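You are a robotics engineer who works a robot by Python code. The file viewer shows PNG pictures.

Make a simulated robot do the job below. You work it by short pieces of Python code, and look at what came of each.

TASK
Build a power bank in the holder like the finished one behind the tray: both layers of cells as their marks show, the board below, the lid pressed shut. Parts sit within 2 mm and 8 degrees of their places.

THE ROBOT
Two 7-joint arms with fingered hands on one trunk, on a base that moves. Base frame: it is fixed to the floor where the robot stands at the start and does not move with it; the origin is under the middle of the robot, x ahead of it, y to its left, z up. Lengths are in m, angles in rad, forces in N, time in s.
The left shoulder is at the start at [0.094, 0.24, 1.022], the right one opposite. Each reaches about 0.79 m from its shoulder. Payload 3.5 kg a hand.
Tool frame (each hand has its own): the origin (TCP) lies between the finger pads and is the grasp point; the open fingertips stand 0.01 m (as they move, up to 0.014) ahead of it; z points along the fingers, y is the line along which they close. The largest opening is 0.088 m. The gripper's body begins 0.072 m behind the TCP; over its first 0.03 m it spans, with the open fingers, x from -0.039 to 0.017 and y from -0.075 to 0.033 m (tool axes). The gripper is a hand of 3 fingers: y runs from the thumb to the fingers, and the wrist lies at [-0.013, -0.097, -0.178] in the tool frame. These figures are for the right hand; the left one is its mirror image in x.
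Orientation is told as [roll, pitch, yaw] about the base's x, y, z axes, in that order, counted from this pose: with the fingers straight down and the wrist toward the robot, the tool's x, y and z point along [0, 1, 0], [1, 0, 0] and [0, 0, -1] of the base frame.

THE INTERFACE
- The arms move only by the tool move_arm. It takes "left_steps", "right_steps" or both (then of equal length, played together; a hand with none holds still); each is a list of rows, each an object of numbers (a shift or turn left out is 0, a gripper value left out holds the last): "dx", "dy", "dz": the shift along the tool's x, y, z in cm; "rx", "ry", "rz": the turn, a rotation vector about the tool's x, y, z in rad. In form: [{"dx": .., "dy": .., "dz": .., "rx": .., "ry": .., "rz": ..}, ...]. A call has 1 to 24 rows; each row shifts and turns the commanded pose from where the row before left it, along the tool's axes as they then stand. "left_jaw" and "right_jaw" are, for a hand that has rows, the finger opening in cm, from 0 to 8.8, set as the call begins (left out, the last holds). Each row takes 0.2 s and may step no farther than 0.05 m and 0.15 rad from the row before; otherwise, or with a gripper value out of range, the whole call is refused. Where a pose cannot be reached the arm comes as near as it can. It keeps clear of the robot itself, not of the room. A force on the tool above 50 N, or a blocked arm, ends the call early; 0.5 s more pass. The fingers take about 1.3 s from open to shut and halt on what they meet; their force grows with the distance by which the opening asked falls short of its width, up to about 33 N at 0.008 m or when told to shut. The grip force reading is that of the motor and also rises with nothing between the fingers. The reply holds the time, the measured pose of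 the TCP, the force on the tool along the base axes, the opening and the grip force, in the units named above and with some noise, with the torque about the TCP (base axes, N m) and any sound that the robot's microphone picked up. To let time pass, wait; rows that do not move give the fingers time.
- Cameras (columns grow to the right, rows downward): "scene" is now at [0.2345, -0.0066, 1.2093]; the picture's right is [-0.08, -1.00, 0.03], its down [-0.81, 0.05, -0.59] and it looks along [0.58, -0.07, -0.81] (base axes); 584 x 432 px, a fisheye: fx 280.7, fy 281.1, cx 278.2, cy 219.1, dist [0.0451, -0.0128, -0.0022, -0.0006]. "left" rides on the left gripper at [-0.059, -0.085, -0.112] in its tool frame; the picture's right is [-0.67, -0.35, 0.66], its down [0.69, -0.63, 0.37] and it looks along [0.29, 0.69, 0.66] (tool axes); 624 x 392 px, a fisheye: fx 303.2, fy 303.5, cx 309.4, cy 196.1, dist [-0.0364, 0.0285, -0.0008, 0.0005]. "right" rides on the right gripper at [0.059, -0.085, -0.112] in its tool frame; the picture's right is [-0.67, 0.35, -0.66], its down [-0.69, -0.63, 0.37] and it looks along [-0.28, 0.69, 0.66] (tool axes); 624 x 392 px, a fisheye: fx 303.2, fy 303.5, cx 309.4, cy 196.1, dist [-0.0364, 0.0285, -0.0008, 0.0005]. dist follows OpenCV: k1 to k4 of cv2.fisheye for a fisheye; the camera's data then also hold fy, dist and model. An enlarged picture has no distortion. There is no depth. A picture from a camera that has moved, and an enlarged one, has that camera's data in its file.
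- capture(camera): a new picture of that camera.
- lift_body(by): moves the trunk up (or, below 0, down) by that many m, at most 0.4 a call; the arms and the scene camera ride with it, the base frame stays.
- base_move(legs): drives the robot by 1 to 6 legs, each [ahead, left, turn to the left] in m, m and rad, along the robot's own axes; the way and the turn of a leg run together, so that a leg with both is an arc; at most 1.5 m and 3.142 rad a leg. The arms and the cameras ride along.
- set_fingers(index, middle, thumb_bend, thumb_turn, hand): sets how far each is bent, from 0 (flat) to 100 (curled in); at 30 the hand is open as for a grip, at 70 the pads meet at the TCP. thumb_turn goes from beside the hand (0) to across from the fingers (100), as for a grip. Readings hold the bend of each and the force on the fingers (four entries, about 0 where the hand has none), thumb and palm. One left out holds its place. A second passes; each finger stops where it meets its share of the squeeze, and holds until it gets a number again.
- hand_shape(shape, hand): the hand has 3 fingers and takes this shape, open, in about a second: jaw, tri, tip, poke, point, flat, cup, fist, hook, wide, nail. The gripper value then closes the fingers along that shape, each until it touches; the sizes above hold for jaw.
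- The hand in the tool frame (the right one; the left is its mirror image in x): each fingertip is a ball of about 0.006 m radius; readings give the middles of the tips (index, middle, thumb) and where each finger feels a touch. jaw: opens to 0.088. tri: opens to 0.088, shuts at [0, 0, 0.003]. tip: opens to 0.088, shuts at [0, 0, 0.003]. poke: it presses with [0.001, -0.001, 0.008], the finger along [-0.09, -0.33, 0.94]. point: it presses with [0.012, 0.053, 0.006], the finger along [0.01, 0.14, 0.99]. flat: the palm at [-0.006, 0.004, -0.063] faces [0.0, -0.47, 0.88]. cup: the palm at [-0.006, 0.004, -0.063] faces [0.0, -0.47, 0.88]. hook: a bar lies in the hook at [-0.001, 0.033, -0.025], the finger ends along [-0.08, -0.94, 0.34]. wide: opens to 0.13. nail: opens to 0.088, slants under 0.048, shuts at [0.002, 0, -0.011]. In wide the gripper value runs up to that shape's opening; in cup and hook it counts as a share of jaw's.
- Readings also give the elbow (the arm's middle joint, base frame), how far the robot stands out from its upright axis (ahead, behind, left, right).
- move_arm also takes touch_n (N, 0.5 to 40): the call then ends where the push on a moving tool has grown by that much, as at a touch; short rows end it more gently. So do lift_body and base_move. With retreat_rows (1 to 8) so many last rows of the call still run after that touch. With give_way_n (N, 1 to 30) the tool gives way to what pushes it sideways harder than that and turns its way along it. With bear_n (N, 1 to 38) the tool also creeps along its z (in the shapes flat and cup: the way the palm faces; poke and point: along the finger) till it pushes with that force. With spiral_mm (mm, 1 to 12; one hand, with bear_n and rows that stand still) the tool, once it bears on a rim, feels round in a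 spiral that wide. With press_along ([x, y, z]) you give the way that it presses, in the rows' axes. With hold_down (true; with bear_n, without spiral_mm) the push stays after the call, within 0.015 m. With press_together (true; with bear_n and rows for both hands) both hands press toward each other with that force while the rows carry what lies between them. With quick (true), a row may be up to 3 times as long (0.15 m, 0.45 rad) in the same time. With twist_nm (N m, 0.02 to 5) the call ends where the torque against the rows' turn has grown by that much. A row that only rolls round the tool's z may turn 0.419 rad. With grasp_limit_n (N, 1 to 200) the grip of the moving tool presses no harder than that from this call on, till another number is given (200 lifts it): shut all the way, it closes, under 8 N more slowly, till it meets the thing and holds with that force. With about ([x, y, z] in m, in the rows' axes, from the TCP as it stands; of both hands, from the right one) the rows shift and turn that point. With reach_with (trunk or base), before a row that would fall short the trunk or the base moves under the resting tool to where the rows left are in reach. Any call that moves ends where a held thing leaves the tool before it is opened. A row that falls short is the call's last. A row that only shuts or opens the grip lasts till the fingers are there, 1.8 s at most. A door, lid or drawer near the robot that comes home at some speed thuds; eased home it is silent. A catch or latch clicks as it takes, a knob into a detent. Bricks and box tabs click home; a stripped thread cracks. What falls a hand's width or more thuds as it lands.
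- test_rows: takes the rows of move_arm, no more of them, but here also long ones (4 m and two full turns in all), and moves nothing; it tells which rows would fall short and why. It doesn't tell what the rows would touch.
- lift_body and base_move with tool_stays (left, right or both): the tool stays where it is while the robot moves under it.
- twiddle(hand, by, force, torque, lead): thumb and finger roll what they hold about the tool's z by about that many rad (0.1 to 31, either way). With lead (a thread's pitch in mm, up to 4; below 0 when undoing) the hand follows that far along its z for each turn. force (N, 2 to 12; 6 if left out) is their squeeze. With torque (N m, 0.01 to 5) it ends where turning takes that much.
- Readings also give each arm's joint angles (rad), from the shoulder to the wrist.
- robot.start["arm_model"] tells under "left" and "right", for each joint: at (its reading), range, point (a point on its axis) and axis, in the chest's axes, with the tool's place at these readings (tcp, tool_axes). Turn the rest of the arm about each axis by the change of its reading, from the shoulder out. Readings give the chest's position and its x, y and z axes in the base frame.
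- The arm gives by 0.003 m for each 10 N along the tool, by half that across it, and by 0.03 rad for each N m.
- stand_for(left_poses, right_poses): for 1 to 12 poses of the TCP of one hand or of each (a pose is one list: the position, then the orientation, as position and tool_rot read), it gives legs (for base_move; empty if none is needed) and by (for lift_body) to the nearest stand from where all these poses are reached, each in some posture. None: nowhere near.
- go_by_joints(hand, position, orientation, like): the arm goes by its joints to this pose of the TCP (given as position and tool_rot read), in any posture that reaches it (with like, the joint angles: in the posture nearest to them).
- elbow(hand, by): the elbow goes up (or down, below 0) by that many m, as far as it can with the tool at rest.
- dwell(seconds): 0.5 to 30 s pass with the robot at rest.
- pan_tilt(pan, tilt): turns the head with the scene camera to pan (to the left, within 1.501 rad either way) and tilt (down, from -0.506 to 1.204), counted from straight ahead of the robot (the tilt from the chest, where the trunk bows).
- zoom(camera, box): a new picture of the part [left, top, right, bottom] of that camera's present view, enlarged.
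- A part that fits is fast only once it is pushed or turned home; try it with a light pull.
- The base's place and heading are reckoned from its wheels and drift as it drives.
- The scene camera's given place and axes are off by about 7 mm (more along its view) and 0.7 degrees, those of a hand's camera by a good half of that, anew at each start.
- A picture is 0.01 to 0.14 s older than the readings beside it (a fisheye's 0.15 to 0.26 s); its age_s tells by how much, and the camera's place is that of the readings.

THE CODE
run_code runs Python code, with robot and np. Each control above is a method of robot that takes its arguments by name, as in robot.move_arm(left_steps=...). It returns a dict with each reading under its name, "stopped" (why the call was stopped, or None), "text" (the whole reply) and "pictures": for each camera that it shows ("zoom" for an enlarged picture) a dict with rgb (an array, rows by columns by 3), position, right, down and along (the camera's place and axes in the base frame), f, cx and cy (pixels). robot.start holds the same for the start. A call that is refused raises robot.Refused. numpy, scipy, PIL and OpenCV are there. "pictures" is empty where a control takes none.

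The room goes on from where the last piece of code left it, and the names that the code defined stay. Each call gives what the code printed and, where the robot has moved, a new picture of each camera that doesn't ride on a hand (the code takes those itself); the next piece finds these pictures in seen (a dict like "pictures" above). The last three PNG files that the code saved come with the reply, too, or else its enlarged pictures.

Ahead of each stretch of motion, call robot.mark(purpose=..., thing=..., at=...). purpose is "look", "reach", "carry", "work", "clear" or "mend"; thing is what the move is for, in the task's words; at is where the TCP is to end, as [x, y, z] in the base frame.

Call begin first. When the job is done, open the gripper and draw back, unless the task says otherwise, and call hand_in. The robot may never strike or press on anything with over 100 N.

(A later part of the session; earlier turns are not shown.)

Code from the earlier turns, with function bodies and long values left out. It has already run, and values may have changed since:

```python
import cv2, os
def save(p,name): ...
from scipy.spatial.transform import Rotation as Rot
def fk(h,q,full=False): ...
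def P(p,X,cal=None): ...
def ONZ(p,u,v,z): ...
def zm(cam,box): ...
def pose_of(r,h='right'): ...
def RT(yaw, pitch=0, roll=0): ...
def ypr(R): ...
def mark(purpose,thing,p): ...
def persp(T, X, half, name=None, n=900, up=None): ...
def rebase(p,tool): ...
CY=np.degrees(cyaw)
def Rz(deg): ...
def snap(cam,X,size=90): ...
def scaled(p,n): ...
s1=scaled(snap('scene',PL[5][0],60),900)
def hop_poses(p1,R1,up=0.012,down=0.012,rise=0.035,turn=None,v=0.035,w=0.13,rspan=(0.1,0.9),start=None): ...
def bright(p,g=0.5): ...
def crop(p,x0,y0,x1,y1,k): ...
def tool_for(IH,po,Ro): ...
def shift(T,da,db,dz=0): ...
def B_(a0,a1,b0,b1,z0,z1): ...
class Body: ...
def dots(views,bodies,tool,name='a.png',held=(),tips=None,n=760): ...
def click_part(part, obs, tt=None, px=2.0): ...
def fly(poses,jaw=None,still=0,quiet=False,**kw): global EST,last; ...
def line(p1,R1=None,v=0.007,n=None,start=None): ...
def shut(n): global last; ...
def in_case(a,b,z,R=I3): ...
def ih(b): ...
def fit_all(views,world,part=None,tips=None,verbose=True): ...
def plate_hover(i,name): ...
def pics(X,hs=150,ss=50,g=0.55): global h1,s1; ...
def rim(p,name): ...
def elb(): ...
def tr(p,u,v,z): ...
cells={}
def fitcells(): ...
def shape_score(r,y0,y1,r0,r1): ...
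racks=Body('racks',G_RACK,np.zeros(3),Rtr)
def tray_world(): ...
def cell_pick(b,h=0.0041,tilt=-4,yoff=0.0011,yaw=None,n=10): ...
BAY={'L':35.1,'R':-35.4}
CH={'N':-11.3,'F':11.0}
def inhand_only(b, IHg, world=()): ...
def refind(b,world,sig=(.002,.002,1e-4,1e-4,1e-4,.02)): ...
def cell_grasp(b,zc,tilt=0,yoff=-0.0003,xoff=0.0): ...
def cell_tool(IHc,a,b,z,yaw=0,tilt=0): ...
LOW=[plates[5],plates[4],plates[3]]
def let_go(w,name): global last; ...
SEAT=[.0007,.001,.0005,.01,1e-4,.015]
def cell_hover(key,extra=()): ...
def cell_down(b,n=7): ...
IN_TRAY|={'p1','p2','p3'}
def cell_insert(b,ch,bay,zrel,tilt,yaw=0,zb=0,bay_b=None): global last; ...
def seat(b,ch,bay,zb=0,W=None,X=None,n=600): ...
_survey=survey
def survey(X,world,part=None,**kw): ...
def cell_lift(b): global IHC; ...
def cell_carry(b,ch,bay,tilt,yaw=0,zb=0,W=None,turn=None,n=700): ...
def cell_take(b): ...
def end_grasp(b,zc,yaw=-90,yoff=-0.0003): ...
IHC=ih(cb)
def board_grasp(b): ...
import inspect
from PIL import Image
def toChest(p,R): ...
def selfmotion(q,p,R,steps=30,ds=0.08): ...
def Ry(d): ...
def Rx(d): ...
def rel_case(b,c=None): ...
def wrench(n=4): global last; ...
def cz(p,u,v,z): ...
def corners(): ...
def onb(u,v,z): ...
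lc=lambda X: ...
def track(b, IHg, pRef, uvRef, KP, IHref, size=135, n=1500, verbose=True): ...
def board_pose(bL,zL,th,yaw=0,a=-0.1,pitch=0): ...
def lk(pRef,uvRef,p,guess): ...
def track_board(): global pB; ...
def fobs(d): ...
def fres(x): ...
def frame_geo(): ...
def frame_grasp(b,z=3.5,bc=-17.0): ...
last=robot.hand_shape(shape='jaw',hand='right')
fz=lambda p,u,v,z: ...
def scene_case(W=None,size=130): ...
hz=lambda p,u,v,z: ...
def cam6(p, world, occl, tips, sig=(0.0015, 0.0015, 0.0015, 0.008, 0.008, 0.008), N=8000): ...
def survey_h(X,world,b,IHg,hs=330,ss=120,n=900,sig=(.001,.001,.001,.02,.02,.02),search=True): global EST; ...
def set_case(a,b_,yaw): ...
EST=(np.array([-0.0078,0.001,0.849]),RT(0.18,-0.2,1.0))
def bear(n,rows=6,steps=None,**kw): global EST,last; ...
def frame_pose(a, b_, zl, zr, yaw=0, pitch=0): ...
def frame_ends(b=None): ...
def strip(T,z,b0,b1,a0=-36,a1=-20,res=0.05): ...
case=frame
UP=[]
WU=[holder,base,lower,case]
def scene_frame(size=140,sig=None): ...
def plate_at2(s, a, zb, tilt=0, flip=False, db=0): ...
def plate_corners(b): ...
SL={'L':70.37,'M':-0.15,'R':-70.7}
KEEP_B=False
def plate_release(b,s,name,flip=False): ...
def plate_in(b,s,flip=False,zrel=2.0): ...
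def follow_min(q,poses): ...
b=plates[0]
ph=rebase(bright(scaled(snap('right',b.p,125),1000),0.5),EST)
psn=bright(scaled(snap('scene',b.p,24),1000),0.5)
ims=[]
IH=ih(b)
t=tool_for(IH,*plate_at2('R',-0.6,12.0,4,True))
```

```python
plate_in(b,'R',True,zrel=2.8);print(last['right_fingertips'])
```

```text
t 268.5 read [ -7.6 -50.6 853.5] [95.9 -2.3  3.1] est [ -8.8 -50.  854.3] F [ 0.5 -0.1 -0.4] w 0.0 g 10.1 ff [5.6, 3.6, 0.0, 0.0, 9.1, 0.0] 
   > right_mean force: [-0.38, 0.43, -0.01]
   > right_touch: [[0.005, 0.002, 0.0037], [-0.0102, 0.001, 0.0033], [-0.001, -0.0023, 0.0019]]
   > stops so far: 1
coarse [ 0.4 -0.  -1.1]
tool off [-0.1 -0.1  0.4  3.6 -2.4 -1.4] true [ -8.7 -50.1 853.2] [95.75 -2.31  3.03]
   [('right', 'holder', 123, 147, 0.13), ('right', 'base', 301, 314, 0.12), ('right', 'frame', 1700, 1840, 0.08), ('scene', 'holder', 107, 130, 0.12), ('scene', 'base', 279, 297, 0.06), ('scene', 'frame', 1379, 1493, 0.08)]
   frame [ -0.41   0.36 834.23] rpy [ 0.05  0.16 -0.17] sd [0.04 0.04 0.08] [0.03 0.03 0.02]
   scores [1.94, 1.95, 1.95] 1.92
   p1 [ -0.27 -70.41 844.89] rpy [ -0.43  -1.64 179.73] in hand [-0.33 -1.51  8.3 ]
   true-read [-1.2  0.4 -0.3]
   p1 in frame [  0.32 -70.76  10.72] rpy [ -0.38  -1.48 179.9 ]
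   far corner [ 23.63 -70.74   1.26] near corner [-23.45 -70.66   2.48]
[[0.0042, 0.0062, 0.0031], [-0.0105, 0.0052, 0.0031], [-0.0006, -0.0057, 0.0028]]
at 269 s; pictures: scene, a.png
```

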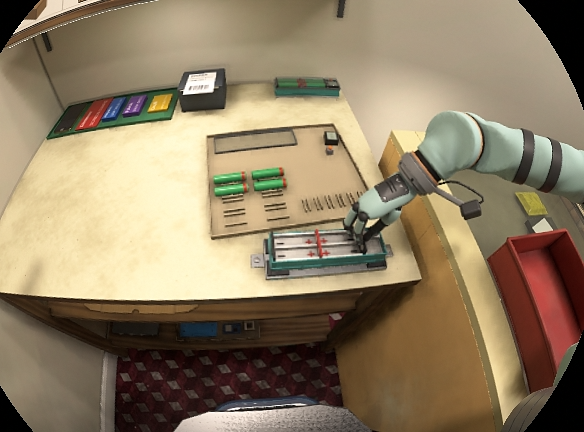

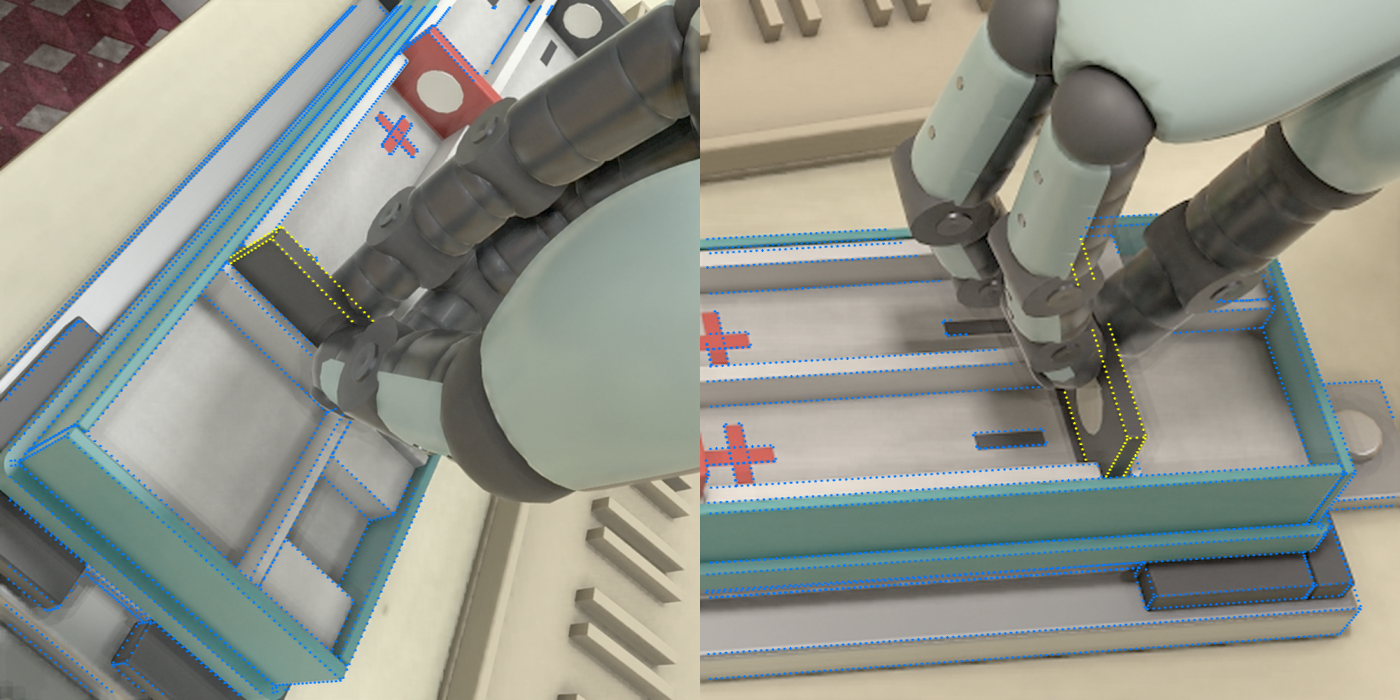

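```python
plate_release(b,'R','black contact plate',True)
assert abs((case.R.T@(b.p-case.p))[2]-0.00885)<0.0008
c=cells[(3,'R')];cL=cells[(3,'L')];print(c.geo,c.p*1e3,cL.p*1e3,c.R[:,1],cL.R[:,1],np.linalg.norm(c.p-cL.p),c.sig,SEAT,IN_TRAY)
tg=end_grasp(c,0.0072,yaw=90,yoff=0);print(tg[0]*1e3,ypr(tg[1]))
hv=(tg[0]+np.array([0,0,0.024]),tg[1])
ps=hop_poses(*hv,up=0.014,down=0.008,rise=0.008,start=EST)
q=np.array(last['right_joint angles']);off=fk('right',q)[0]-toChest(*pose_of(last))[0]
for (p_,R_),(qq,el,wr) in list(zip(ps,follow_min(q,ps)))[::2]: print(p_.round(3),ypr(R_)[0].round(0),qq.round(2),el.round(3),wr.round(3))
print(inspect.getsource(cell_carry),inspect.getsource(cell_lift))
```

```text
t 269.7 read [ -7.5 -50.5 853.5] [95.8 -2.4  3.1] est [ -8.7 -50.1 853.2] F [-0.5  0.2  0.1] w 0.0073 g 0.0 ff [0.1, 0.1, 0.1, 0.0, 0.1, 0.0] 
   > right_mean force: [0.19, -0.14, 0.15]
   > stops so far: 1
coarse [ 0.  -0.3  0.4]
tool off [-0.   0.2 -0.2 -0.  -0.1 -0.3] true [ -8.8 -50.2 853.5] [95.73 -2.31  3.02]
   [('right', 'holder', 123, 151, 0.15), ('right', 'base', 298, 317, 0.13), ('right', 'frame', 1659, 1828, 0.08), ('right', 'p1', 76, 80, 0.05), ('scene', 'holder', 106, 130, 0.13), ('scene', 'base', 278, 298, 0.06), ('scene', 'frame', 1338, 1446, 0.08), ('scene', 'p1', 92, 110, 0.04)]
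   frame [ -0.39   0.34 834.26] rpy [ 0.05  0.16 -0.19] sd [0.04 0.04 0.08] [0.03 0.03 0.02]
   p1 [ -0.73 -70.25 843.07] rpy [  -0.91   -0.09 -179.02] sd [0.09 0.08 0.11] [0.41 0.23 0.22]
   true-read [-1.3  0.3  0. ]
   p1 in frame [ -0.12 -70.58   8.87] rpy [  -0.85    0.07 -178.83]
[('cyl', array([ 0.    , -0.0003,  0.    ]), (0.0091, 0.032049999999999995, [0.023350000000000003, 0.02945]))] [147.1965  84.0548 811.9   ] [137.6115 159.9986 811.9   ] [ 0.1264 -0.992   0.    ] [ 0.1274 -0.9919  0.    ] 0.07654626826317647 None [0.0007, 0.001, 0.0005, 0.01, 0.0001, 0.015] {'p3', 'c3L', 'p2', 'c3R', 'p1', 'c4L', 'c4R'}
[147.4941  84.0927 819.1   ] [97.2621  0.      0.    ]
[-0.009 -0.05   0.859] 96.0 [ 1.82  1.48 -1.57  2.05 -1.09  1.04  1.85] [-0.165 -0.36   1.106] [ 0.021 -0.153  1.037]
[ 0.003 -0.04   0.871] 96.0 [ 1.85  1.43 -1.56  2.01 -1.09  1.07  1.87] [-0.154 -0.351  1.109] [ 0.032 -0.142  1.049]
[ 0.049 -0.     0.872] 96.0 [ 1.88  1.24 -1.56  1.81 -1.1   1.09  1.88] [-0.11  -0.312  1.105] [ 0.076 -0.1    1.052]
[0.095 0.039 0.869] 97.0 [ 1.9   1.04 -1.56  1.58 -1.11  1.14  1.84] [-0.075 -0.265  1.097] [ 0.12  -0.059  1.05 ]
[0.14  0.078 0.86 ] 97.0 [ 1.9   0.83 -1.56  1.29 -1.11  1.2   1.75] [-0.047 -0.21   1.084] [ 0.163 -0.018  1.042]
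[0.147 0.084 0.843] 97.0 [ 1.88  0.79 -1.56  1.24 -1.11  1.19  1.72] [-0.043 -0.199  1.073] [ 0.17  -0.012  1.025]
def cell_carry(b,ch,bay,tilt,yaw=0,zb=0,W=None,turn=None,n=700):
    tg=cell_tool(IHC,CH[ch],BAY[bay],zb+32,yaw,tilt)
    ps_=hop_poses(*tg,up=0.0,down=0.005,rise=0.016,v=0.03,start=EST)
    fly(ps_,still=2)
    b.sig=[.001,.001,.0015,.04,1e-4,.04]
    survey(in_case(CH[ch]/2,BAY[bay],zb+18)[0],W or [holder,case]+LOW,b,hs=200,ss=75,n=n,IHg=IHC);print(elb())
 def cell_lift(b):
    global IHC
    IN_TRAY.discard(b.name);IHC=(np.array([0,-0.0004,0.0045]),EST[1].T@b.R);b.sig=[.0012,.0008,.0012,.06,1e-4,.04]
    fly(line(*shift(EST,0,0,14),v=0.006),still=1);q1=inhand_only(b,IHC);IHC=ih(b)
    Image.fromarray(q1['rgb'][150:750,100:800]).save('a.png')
at 270 s; pictures: scene, a.png
```

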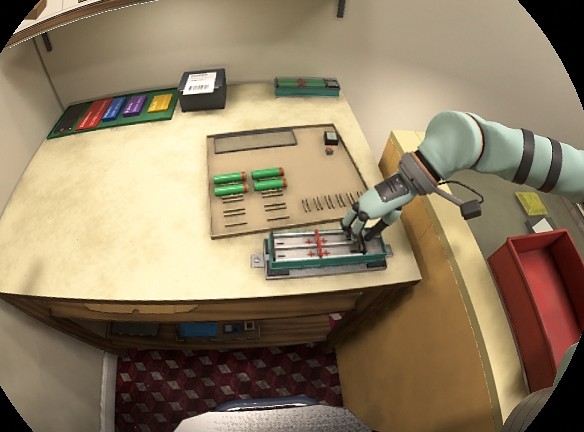

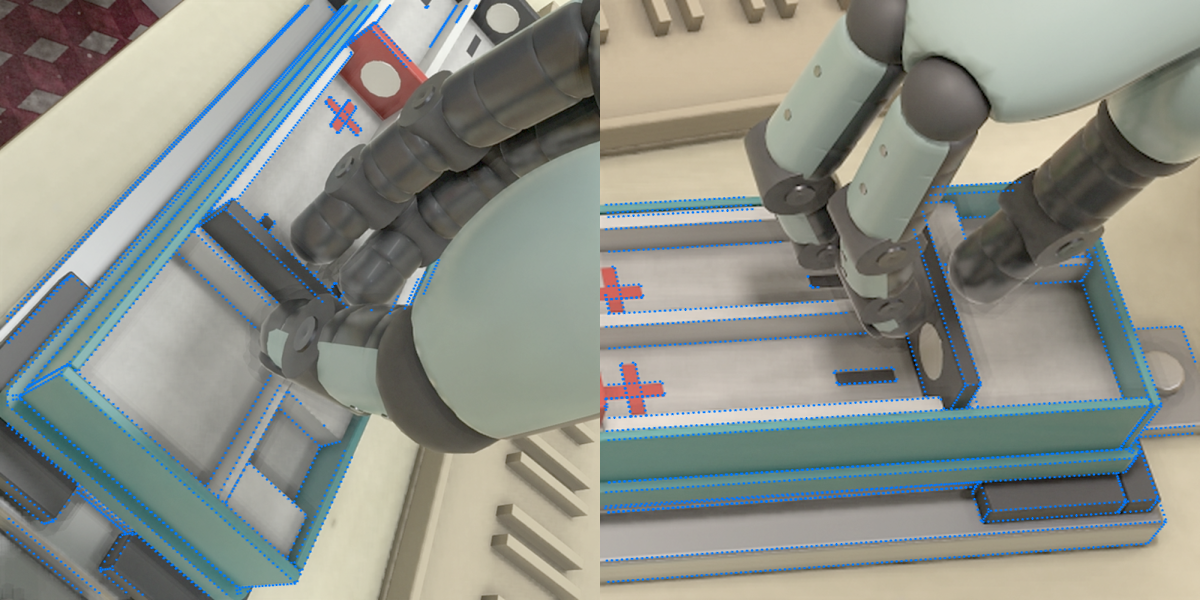

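```python
import inspect
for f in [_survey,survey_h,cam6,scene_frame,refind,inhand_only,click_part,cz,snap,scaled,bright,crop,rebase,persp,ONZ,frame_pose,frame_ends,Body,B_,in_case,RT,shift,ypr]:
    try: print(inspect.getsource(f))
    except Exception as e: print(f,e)
print(CH,BAY,CY,SEAT,IN_TRAY,[b.name for b in UP],[b.name for b in LOW],KEEP_B)
print({k:(b.name,(b.p*1e3).round(1),Rot.from_matrix(b.R).as_euler('xyz',degrees=True).round(1)) for k,b in cells.items()})
print(len(ps));
for p_,R_ in ps: print((p_*1e3).round(1),ypr(R_).round(1))
```

```text
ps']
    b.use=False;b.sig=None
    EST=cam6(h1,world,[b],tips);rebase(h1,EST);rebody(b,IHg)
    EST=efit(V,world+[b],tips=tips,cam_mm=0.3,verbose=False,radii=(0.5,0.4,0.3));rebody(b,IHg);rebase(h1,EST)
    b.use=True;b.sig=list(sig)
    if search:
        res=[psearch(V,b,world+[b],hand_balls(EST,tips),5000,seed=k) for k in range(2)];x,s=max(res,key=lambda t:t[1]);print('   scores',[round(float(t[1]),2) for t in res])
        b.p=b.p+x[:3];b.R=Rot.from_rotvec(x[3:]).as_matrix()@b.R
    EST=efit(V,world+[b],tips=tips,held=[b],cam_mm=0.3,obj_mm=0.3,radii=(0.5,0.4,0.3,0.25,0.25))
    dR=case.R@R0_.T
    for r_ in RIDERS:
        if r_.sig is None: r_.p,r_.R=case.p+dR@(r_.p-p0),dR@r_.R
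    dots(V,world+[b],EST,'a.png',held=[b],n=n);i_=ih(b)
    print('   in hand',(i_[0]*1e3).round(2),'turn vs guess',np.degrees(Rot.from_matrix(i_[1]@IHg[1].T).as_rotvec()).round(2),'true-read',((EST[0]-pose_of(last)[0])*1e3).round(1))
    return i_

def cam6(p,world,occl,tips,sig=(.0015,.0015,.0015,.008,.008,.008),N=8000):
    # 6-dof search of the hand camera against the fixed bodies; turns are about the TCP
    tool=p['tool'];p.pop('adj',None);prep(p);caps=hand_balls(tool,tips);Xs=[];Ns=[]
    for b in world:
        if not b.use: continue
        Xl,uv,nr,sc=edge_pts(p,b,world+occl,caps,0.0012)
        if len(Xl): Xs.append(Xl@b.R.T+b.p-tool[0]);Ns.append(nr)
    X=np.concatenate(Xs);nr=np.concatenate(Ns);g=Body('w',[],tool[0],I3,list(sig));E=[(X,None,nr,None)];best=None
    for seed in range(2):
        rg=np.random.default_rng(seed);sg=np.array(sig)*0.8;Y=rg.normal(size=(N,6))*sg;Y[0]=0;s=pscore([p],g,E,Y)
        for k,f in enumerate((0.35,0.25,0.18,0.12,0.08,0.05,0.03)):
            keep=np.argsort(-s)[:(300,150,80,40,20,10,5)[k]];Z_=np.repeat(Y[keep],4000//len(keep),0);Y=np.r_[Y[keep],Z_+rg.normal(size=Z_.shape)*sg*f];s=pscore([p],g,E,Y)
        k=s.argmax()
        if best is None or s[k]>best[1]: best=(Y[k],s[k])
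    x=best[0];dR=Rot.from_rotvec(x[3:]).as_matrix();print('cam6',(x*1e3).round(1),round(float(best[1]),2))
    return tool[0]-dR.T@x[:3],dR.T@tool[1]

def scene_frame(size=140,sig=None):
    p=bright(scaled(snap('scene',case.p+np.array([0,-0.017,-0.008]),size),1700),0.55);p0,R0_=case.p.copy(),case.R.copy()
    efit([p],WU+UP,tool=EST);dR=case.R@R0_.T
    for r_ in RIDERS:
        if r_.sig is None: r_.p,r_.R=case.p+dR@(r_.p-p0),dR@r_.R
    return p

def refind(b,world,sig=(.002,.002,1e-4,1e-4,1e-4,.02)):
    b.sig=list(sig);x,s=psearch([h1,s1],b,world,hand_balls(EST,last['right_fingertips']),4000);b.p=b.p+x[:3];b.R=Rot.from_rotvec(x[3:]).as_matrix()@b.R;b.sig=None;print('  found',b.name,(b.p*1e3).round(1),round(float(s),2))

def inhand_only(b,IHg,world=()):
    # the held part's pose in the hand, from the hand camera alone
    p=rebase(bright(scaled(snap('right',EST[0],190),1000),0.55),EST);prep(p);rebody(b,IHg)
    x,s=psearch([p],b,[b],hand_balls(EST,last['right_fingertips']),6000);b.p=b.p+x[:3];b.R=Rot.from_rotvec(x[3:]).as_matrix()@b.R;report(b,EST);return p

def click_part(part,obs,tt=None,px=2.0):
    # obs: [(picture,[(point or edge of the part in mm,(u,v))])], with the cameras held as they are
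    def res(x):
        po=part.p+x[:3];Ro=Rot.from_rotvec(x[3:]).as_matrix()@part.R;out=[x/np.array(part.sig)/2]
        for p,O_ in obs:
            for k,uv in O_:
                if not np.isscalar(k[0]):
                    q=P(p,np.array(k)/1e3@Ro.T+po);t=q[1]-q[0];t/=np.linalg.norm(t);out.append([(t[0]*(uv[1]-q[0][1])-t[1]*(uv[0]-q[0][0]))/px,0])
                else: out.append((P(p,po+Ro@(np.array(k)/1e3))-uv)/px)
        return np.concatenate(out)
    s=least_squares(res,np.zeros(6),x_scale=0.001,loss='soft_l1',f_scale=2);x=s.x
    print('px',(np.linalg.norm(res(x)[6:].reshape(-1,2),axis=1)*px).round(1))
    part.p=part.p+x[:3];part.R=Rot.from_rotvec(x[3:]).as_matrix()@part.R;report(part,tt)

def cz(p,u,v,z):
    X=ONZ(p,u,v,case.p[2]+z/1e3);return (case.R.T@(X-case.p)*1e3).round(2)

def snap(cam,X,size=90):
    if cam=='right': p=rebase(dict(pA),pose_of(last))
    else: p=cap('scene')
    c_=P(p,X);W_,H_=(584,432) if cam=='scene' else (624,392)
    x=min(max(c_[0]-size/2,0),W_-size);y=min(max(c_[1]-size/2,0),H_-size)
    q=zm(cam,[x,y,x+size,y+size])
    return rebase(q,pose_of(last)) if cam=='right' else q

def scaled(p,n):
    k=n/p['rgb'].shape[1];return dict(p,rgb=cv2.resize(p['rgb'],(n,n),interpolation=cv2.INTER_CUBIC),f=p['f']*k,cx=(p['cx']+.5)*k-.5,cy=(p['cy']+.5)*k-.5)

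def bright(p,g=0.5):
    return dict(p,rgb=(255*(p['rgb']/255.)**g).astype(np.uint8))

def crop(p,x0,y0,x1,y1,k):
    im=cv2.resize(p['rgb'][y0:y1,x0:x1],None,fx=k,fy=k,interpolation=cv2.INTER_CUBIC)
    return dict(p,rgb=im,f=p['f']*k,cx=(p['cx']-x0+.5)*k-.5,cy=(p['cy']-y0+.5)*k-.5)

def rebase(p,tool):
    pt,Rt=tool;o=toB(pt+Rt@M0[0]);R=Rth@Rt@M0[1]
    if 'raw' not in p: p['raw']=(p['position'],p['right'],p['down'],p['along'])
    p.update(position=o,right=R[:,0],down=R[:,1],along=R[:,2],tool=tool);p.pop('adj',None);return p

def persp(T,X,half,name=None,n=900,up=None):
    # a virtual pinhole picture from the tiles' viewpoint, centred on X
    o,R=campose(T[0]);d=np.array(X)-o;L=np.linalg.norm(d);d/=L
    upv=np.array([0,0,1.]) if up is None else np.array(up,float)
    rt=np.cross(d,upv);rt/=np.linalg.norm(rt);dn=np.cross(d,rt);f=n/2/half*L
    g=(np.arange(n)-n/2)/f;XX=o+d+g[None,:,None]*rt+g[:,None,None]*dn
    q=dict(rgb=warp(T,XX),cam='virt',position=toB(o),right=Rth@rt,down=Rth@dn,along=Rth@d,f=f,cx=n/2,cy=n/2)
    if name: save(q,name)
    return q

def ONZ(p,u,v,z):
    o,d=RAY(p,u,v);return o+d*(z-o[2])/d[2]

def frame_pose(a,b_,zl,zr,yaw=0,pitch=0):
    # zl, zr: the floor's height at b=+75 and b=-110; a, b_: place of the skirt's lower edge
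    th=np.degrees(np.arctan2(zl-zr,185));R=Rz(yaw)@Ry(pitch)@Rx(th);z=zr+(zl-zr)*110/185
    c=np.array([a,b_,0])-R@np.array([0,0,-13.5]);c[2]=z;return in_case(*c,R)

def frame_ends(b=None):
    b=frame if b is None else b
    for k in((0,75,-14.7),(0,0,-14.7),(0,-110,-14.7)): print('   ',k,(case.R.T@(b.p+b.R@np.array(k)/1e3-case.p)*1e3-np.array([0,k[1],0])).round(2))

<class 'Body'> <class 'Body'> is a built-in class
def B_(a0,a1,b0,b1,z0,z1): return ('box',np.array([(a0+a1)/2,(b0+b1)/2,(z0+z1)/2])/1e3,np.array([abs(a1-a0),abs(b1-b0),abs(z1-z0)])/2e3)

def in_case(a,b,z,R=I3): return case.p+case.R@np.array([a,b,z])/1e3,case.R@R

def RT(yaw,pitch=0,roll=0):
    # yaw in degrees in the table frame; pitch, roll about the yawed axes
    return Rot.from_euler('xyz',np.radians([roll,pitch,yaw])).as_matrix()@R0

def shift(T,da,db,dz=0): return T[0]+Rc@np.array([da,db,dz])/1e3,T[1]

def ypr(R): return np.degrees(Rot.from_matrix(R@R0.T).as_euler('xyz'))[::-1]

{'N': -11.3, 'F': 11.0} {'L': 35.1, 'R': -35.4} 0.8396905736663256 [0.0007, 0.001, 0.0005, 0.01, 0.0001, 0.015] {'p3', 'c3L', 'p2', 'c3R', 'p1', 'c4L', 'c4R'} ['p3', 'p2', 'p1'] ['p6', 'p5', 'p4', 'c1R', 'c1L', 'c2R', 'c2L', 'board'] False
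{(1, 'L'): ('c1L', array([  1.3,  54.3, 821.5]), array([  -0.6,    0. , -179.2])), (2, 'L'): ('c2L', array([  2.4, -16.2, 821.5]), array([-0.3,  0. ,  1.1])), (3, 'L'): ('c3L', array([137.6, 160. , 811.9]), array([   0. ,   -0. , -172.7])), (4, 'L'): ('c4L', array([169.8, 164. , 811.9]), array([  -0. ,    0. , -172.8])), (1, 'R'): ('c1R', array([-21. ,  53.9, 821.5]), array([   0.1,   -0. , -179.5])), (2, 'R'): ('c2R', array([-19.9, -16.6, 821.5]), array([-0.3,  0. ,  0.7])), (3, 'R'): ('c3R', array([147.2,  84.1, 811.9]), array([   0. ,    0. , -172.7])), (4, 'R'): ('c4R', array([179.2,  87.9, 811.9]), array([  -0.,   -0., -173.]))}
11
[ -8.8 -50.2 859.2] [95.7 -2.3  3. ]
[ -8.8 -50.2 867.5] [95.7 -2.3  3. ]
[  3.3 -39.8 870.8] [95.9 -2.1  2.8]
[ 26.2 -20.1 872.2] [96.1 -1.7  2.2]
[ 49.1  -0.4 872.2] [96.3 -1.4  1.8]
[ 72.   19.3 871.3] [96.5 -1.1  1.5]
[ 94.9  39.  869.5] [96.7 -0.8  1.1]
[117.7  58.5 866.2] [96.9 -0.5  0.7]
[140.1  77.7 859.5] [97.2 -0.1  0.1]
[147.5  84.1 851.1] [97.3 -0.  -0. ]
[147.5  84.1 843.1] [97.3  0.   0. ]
at 270 s; pictures: none, as the robot has not moved
```

```python
s=zm('scene',[150,80,450,380]);save(s,'a.png')
print(last['right_fingertips'])
print([ (b.name,b.use,b.sig) for b in WU+UP])
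```

```text
[[0.0034, 0.0097, 0.0043], [-0.0103, 0.0105, 0.0032], [-0.0004, -0.0119, 0.0028]]
[('holder', True, None), ('base', True, None), ('case', False, None), ('frame', True, [0.0002, 0.0002, 0.0002, 0.0005, 0.0005, 0.001]), ('p3', False, None), ('p2', False, None), ('p1', False, None)]
at 270 s; pictures: a.png
```

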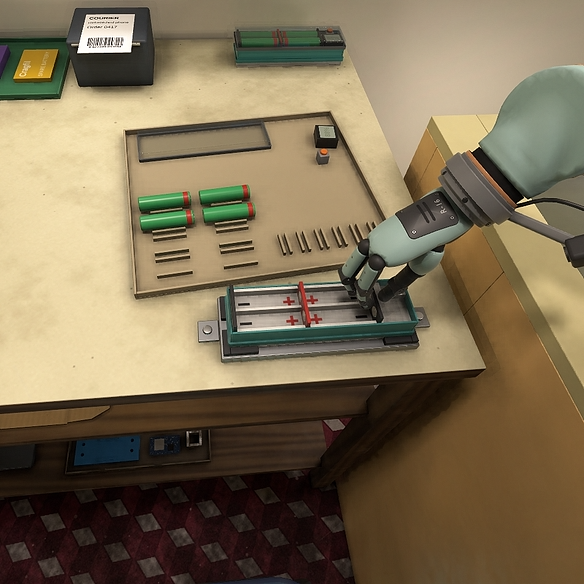

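```python
mark('reach','cell',tg[0])
p_up=(EST[0]+[0.002,0.002,0.017],EST[1])
fly(line(*p_up,v=0.012),quiet=True)
last=robot.hand_shape(shape='tip',hand='right');print(last['right_fingertips'])
ps=hop_poses(*hv,up=0.0,down=0.008,rise=0.004,v=0.035,start=EST)
fly(ps,jaw=7.2,still=3);print(elb(),last['right_fingertips'])
c=cells[(3,'R')]
for b in cells.values():
    if b.name in IN_TRAY: print(b.name,b.use,b.sig)
print(racks.use,racks.sig)
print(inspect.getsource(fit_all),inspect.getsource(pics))
```

```text
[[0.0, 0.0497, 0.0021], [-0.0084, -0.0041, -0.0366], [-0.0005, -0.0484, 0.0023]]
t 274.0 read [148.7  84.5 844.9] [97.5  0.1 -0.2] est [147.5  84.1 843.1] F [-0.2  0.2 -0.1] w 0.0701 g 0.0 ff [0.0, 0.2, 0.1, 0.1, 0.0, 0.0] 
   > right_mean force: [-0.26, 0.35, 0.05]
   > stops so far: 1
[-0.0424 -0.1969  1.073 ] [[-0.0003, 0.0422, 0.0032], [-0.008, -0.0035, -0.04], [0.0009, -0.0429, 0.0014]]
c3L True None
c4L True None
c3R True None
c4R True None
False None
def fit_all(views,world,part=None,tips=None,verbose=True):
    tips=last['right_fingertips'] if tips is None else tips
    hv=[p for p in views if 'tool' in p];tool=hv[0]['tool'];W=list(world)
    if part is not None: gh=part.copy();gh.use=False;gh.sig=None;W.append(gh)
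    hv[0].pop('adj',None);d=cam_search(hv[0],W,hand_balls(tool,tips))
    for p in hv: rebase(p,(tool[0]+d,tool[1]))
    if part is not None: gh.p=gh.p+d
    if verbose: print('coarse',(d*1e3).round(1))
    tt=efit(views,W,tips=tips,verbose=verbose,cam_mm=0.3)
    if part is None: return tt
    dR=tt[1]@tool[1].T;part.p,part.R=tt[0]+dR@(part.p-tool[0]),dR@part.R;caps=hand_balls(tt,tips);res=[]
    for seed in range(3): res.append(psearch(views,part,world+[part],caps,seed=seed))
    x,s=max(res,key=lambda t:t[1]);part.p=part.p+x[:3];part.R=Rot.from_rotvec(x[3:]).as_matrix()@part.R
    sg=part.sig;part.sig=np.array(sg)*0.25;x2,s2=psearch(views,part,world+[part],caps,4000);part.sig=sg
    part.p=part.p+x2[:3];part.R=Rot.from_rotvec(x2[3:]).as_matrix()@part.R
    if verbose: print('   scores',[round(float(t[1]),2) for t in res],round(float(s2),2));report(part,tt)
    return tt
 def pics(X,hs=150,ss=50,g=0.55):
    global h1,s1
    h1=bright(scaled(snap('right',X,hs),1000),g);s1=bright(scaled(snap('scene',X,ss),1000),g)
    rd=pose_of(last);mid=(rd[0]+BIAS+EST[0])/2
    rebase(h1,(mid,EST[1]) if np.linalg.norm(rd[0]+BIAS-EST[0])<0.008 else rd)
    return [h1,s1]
at 274 s; pictures: scene
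```

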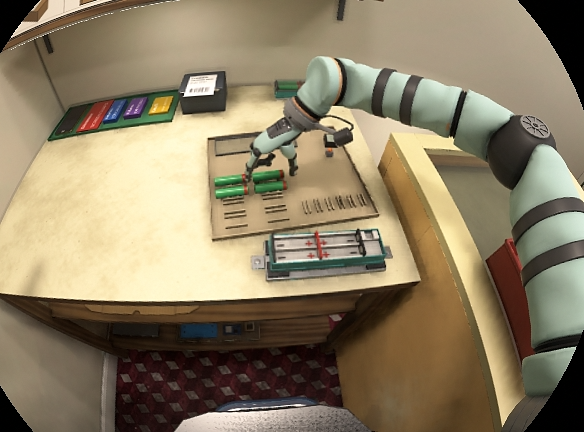

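```python
survey(c.p+np.array([0.008,0.02,0]),tray_world(),hs=260,ss=90,n=800)
print(EST[0]*1e3,ypr(EST[1]));print(c.p*1e3,c.shapes if hasattr(c,'shapes') else vars(c))
tips=np.array(last['right_fingertips'])
for t in tips[[0,2]]: print((c.R.T@(EST[0]+EST[1]@t-c.p)*1e3).round(2))
print((c.R.T@(cL.p-c.p)*1e3).round(2))
```

```text
coarse [ 1.   2.  -0.2]
tool off [-0.1  0.1 -0.1 -3.6 -5.   2. ] true [148.4  86.7 843.7] [97.38  0.24 -0.26]
   [('right', 'c3L', 228, 235, 0.11), ('right', 'c4L', 151, 203, 0.14), ('right', 'c3R', 225, 234, 0.14), ('right', 'c4R', 88, 101, 0.21), ('scene', 'c3L', 213, 218, 0.14), ('scene', 'c4L', 124, 129, 0.1), ('scene', 'c3R', 241, 258, 0.16), ('scene', 'c4R', 245, 258, 0.17)]
   true-read [-0.3  2.2 -1.2]
[148.3718  86.6562 843.6861] [97.3774  0.2405 -0.2607]
[147.1965  84.0548 811.9   ] {'name': 'c3R', 'geo': [('cyl', array([ 0.    , -0.0003,  0.    ]), (0.0091, 0.032049999999999995, [0.023350000000000003, 0.02945]))], 'p': array([0.1472, 0.0841, 0.8119]), 'R': array([[-0.992 ,  0.1264, -0.    ],
       [-0.1264, -0.992 ,  0.    ],
       [-0.    ,  0.    ,  1.    ]]), 'sig': None, 'use': True}
[ -1.72 -44.62  28.41]
[-0.69 40.48 30.56]
[ -0.09 -76.55   0.  ]
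at 274 s; pictures: a.png
```

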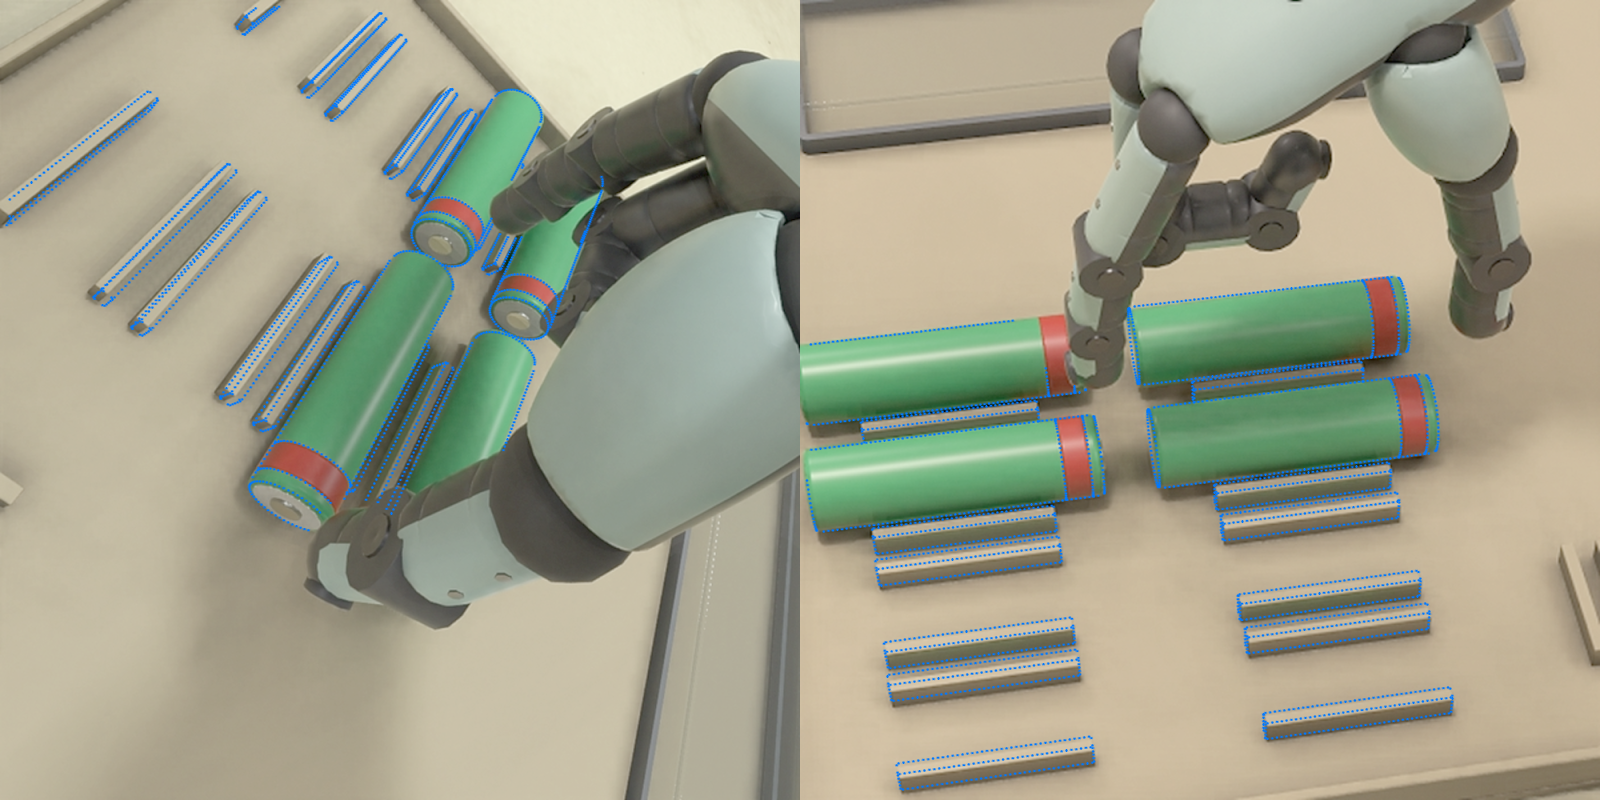

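```python
def tips_in(b):
    T=np.array(last['right_fingertips']);o=[(b.R.T@(EST[0]+EST[1]@t-b.p)*1e3).round(2) for t in T[[0,2]]];print('   index',o[0],'thumb',o[1]);return o
def straddle(b,which,y,h,R0_=None):
    # tool pose with the index (0) or thumb (2) tip at y along the cell's axis, the tips' middle h over the axis, both tips over the axis
    T=np.array(last['right_fingertips']);R=RT(ypr(EST[1] if R0_ is None else R0_)[0]);d=b.R.T@R@(T[0]-T[2]);a=np.degrees(np.arctan(d[0]/d[1]));R=Rz(a)@R
    m=b.R.T@R@((T[0]+T[2])/2);t=b.R.T@R@T[which]
    return b.p+b.R@np.array([-m[0],y/1e3-t[1],h/1e3-m[2]]),R
t1=straddle(c,0,-37.8,19.5);print(t1[0]*1e3,ypr(t1[1]))
fly(line(*t1,v=0.007),still=3)
survey(c.p+np.array([0.008,0.02,0]),tray_world(),hs=260,ss=90,n=800);tips_in(c)
```

```text
[148.0453  79.7274 833.7   ] [98.0699  0.      0.    ]
t 275.3 read [147.2  78.5 833.8] [98.  -0.3 -0.1] est [148.   79.7 833.7] F [-0.4  0.   0.6] w 0.0701 g 0.1 ff [0.0, 0.1, 0.0, 0.1, 0.0, 0.0] 
   > right_mean force: [0.12, 0.24, -0.11]
   > stops so far: 1
coarse [ 0.7  0.1 -0.3]
tool off [-0.1  0.1 -0.1 -3.3 -5.  -0.4] true [147.8  80.  833. ] [98.04  0.23 -0.26]
   [('right', 'c3L', 141, 144, 0.09), ('right', 'c4L', 111, 163, 0.14), ('right', 'c3R', 247, 255, 0.11), ('right', 'c4R', 69, 116, 0.22), ('scene', 'c3L', 211, 217, 0.14), ('scene', 'c4L', 153, 155, 0.11), ('scene', 'c3R', 240, 250, 0.16), ('scene', 'c4R', 180, 187, 0.14)]
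   true-read [ 0.6  1.5 -0.8]
   index [  0.15 -38.08  17.78] thumb [ 0.2  47.03 19.91]
at 275 s; pictures: scene, a.png
```

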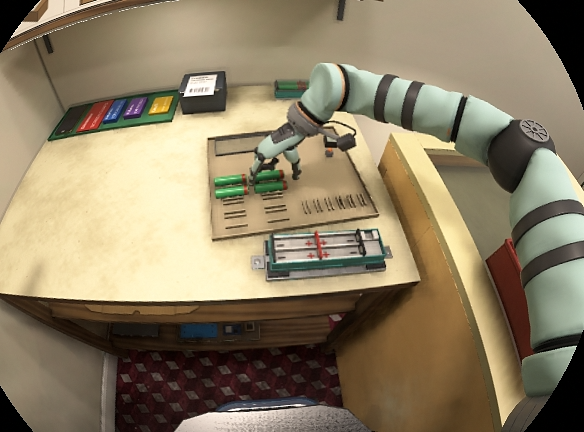

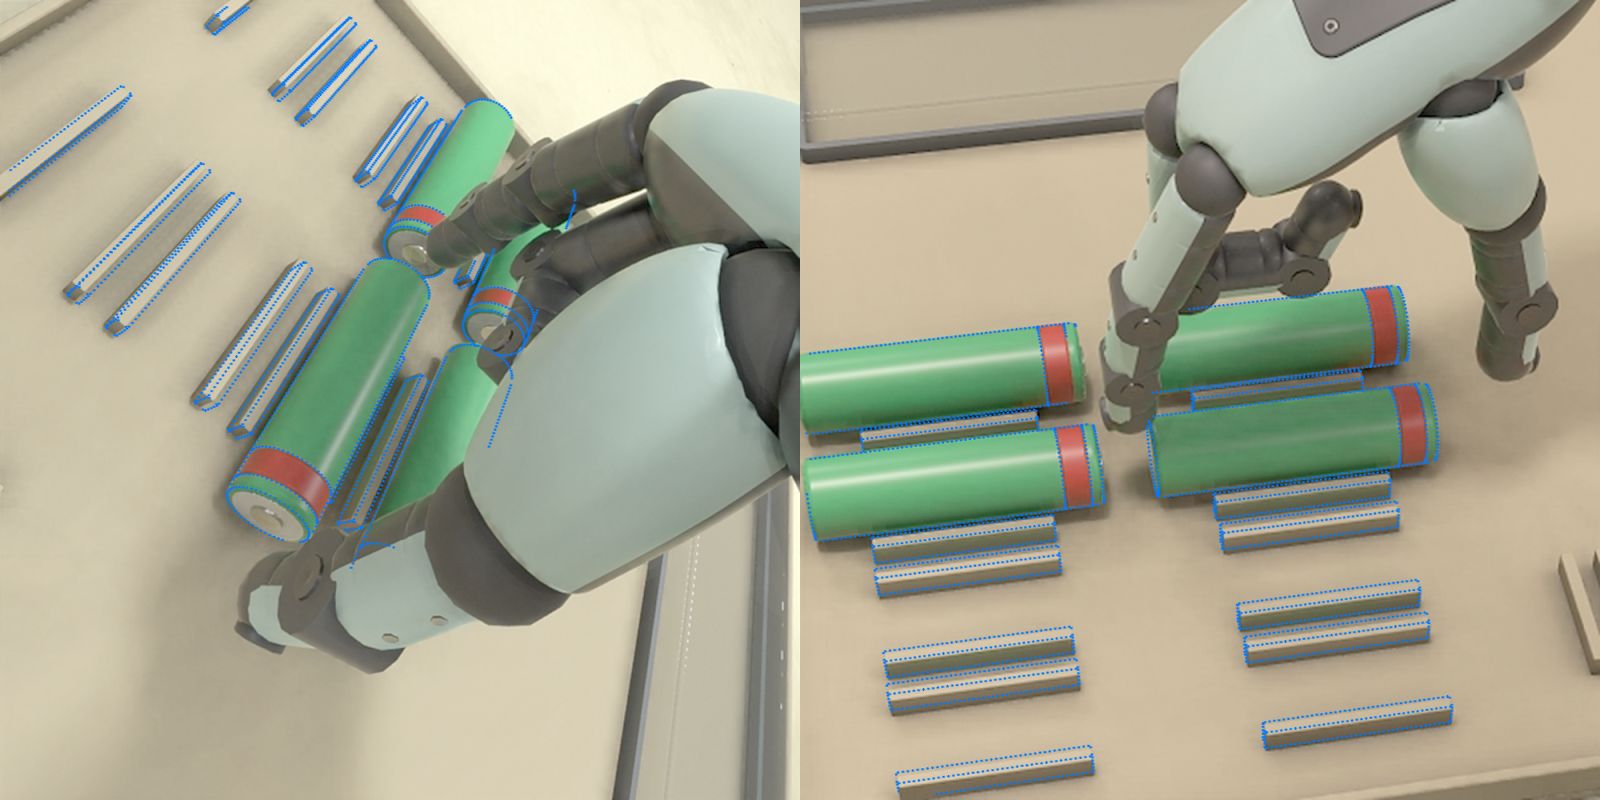

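```python
ta=straddle(c,0,-37.9,12.5);tb=straddle(c,0,-34.8,4.9)
ps=line(*ta,v=0.004)+line(*tb,v=0.004,start=ta)
fly(ps,still=1,touch_n=4);tips_in(c)
if not last['stopped']:
    shut(10)
    T=np.array(last['right_fingertips']);print((T[0]+T[2])/2*1e3,np.linalg.norm(T[0]-T[2])*1e3)
    V=pics(c.p+np.array([0.004,0.01,0]),260,90);dots(V,tray_world(),EST,'a.png',n=800)
print(IHC[0]*1e3,IHC[1].round(3))
for g in case.geo: print(g[0],((g[1]-g[2])*1e3).round(1),((g[1]+g[2])*1e3).round(1))
```

```text
t 277.1 read [148.4  73.6 819. ] [98.  -0.4  0.6] est [148.4  76.8 819.1] F [-0.1  0.3  0. ] w 0.0701 g 0.1 ff [0.2, 0.1, 0.0, 0.1, 0.0, 0.0] 
   > stops so far: 1
   index [ -0.  -34.8   4. ] thumb [ 0.   50.31  5.8 ]
t 278.0 read [149.1  73.7 818.9] [97.9 -0.4  0.5] est [148.4  76.8 819.1] F [0.3 0.2 1.1] w 0.0637 g 10.0 ff [7.6, 0.1, 0.0, 0.0, 7.7, 0.1] 
   > right_mean force: [-0.41, -0.14, 0.26]
   > right_touch: [[-0.0002, 0.0333, 0.0036], -, [-0.0001, -0.0325, 0.0039]]
   > stops so far: 1
   tips [[0.0, 0.0359, 0.0037], [-0.0076, -0.0035, -0.0417], [0.0, -0.0355, 0.003]]
[0.   0.2  3.35] 71.40343129009976
[ 2.1904 -2.5355  8.3227] [[ 1.     0.01   0.   ]
 [ 0.01  -1.    -0.001]
 [ 0.     0.001 -1.   ]]
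box [  24.2 -108.    -8.5] [26.1 72.8  9.3]
box [ -26.1 -108.    -8.5] [-24.2  72.8   9.3]
box [-26.1  72.8  -8.5] [26.1 74.8  9.3]
box [ -26.1 -110.    -8.5] [  26.1 -108.     9.3]
box [-1.5  2.4  0. ] [ 1.4 67.9  8.5]
box [20.8  2.4  0. ] [23.7 67.9  8.5]
box [-23.9   2.4   0. ] [-21.1  67.9   8.5]
box [ -1.5 -68.3   0. ] [ 1.4 -2.7  8.5]
box [ 20.8 -68.3   0. ] [23.7 -2.7  8.5]
box [-23.9 -68.3   0. ] [-21.1  -2.7   8.5]
box [-24.1 -74.7   0. ] [ 24.  -73.2   8.9]
box [ 9.7 52.4  0. ] [12.7 64.4  0. ]
box [  9.7 -64.4   0. ] [ 12.7 -52.4   0. ]
box [9.7 6.1 0. ] [12.7 18.1  0. ]
box [ 5.2 10.6  0. ] [17.2 13.6  0. ]
box [  9.7 -18.1   0. ] [12.7 -6.1  0. ]
box [  5.2 -13.6   0. ] [ 17.2 -10.6   0. ]
box [-12.5  52.4   0. ] [-9.5 64.4  0. ]
box [-12.5 -64.4   0. ] [ -9.5 -52.4   0. ]
box [-12.5   6.1   0. ] [-9.5 18.1  0. ]
box [-17.   10.6   0. ] [-5.  13.6  0. ]
box [-12.5 -18.1   0. ] [-9.5 -6.1  0. ]
box [-17.  -13.6   0. ] [ -5.  -10.6   0. ]
box [   7.6 -108.     0. ] [  9.4 -74.7   6.5]
box [  9.4 -83.9   0. ] [ 24.2 -74.7   6.5]
box [   9.4 -108.     0. ] [ 24.2 -99.1   6.5]
box [ -24.2 -108.    -1.5] [24.2 72.8  0. ]
box [ -28.2 -110.8  -14.7] [-26.1  75.6  -8.5]
box [  26.1 -110.8  -14.7] [28.2 75.6 -8.5]
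box [-27.   74.8 -14.7] [27.  76.8 -8.5]
box [ -27.  -112.   -14.7] [  27.  -110.    -8.5]
at 278 s; pictures: scene, a.png
```

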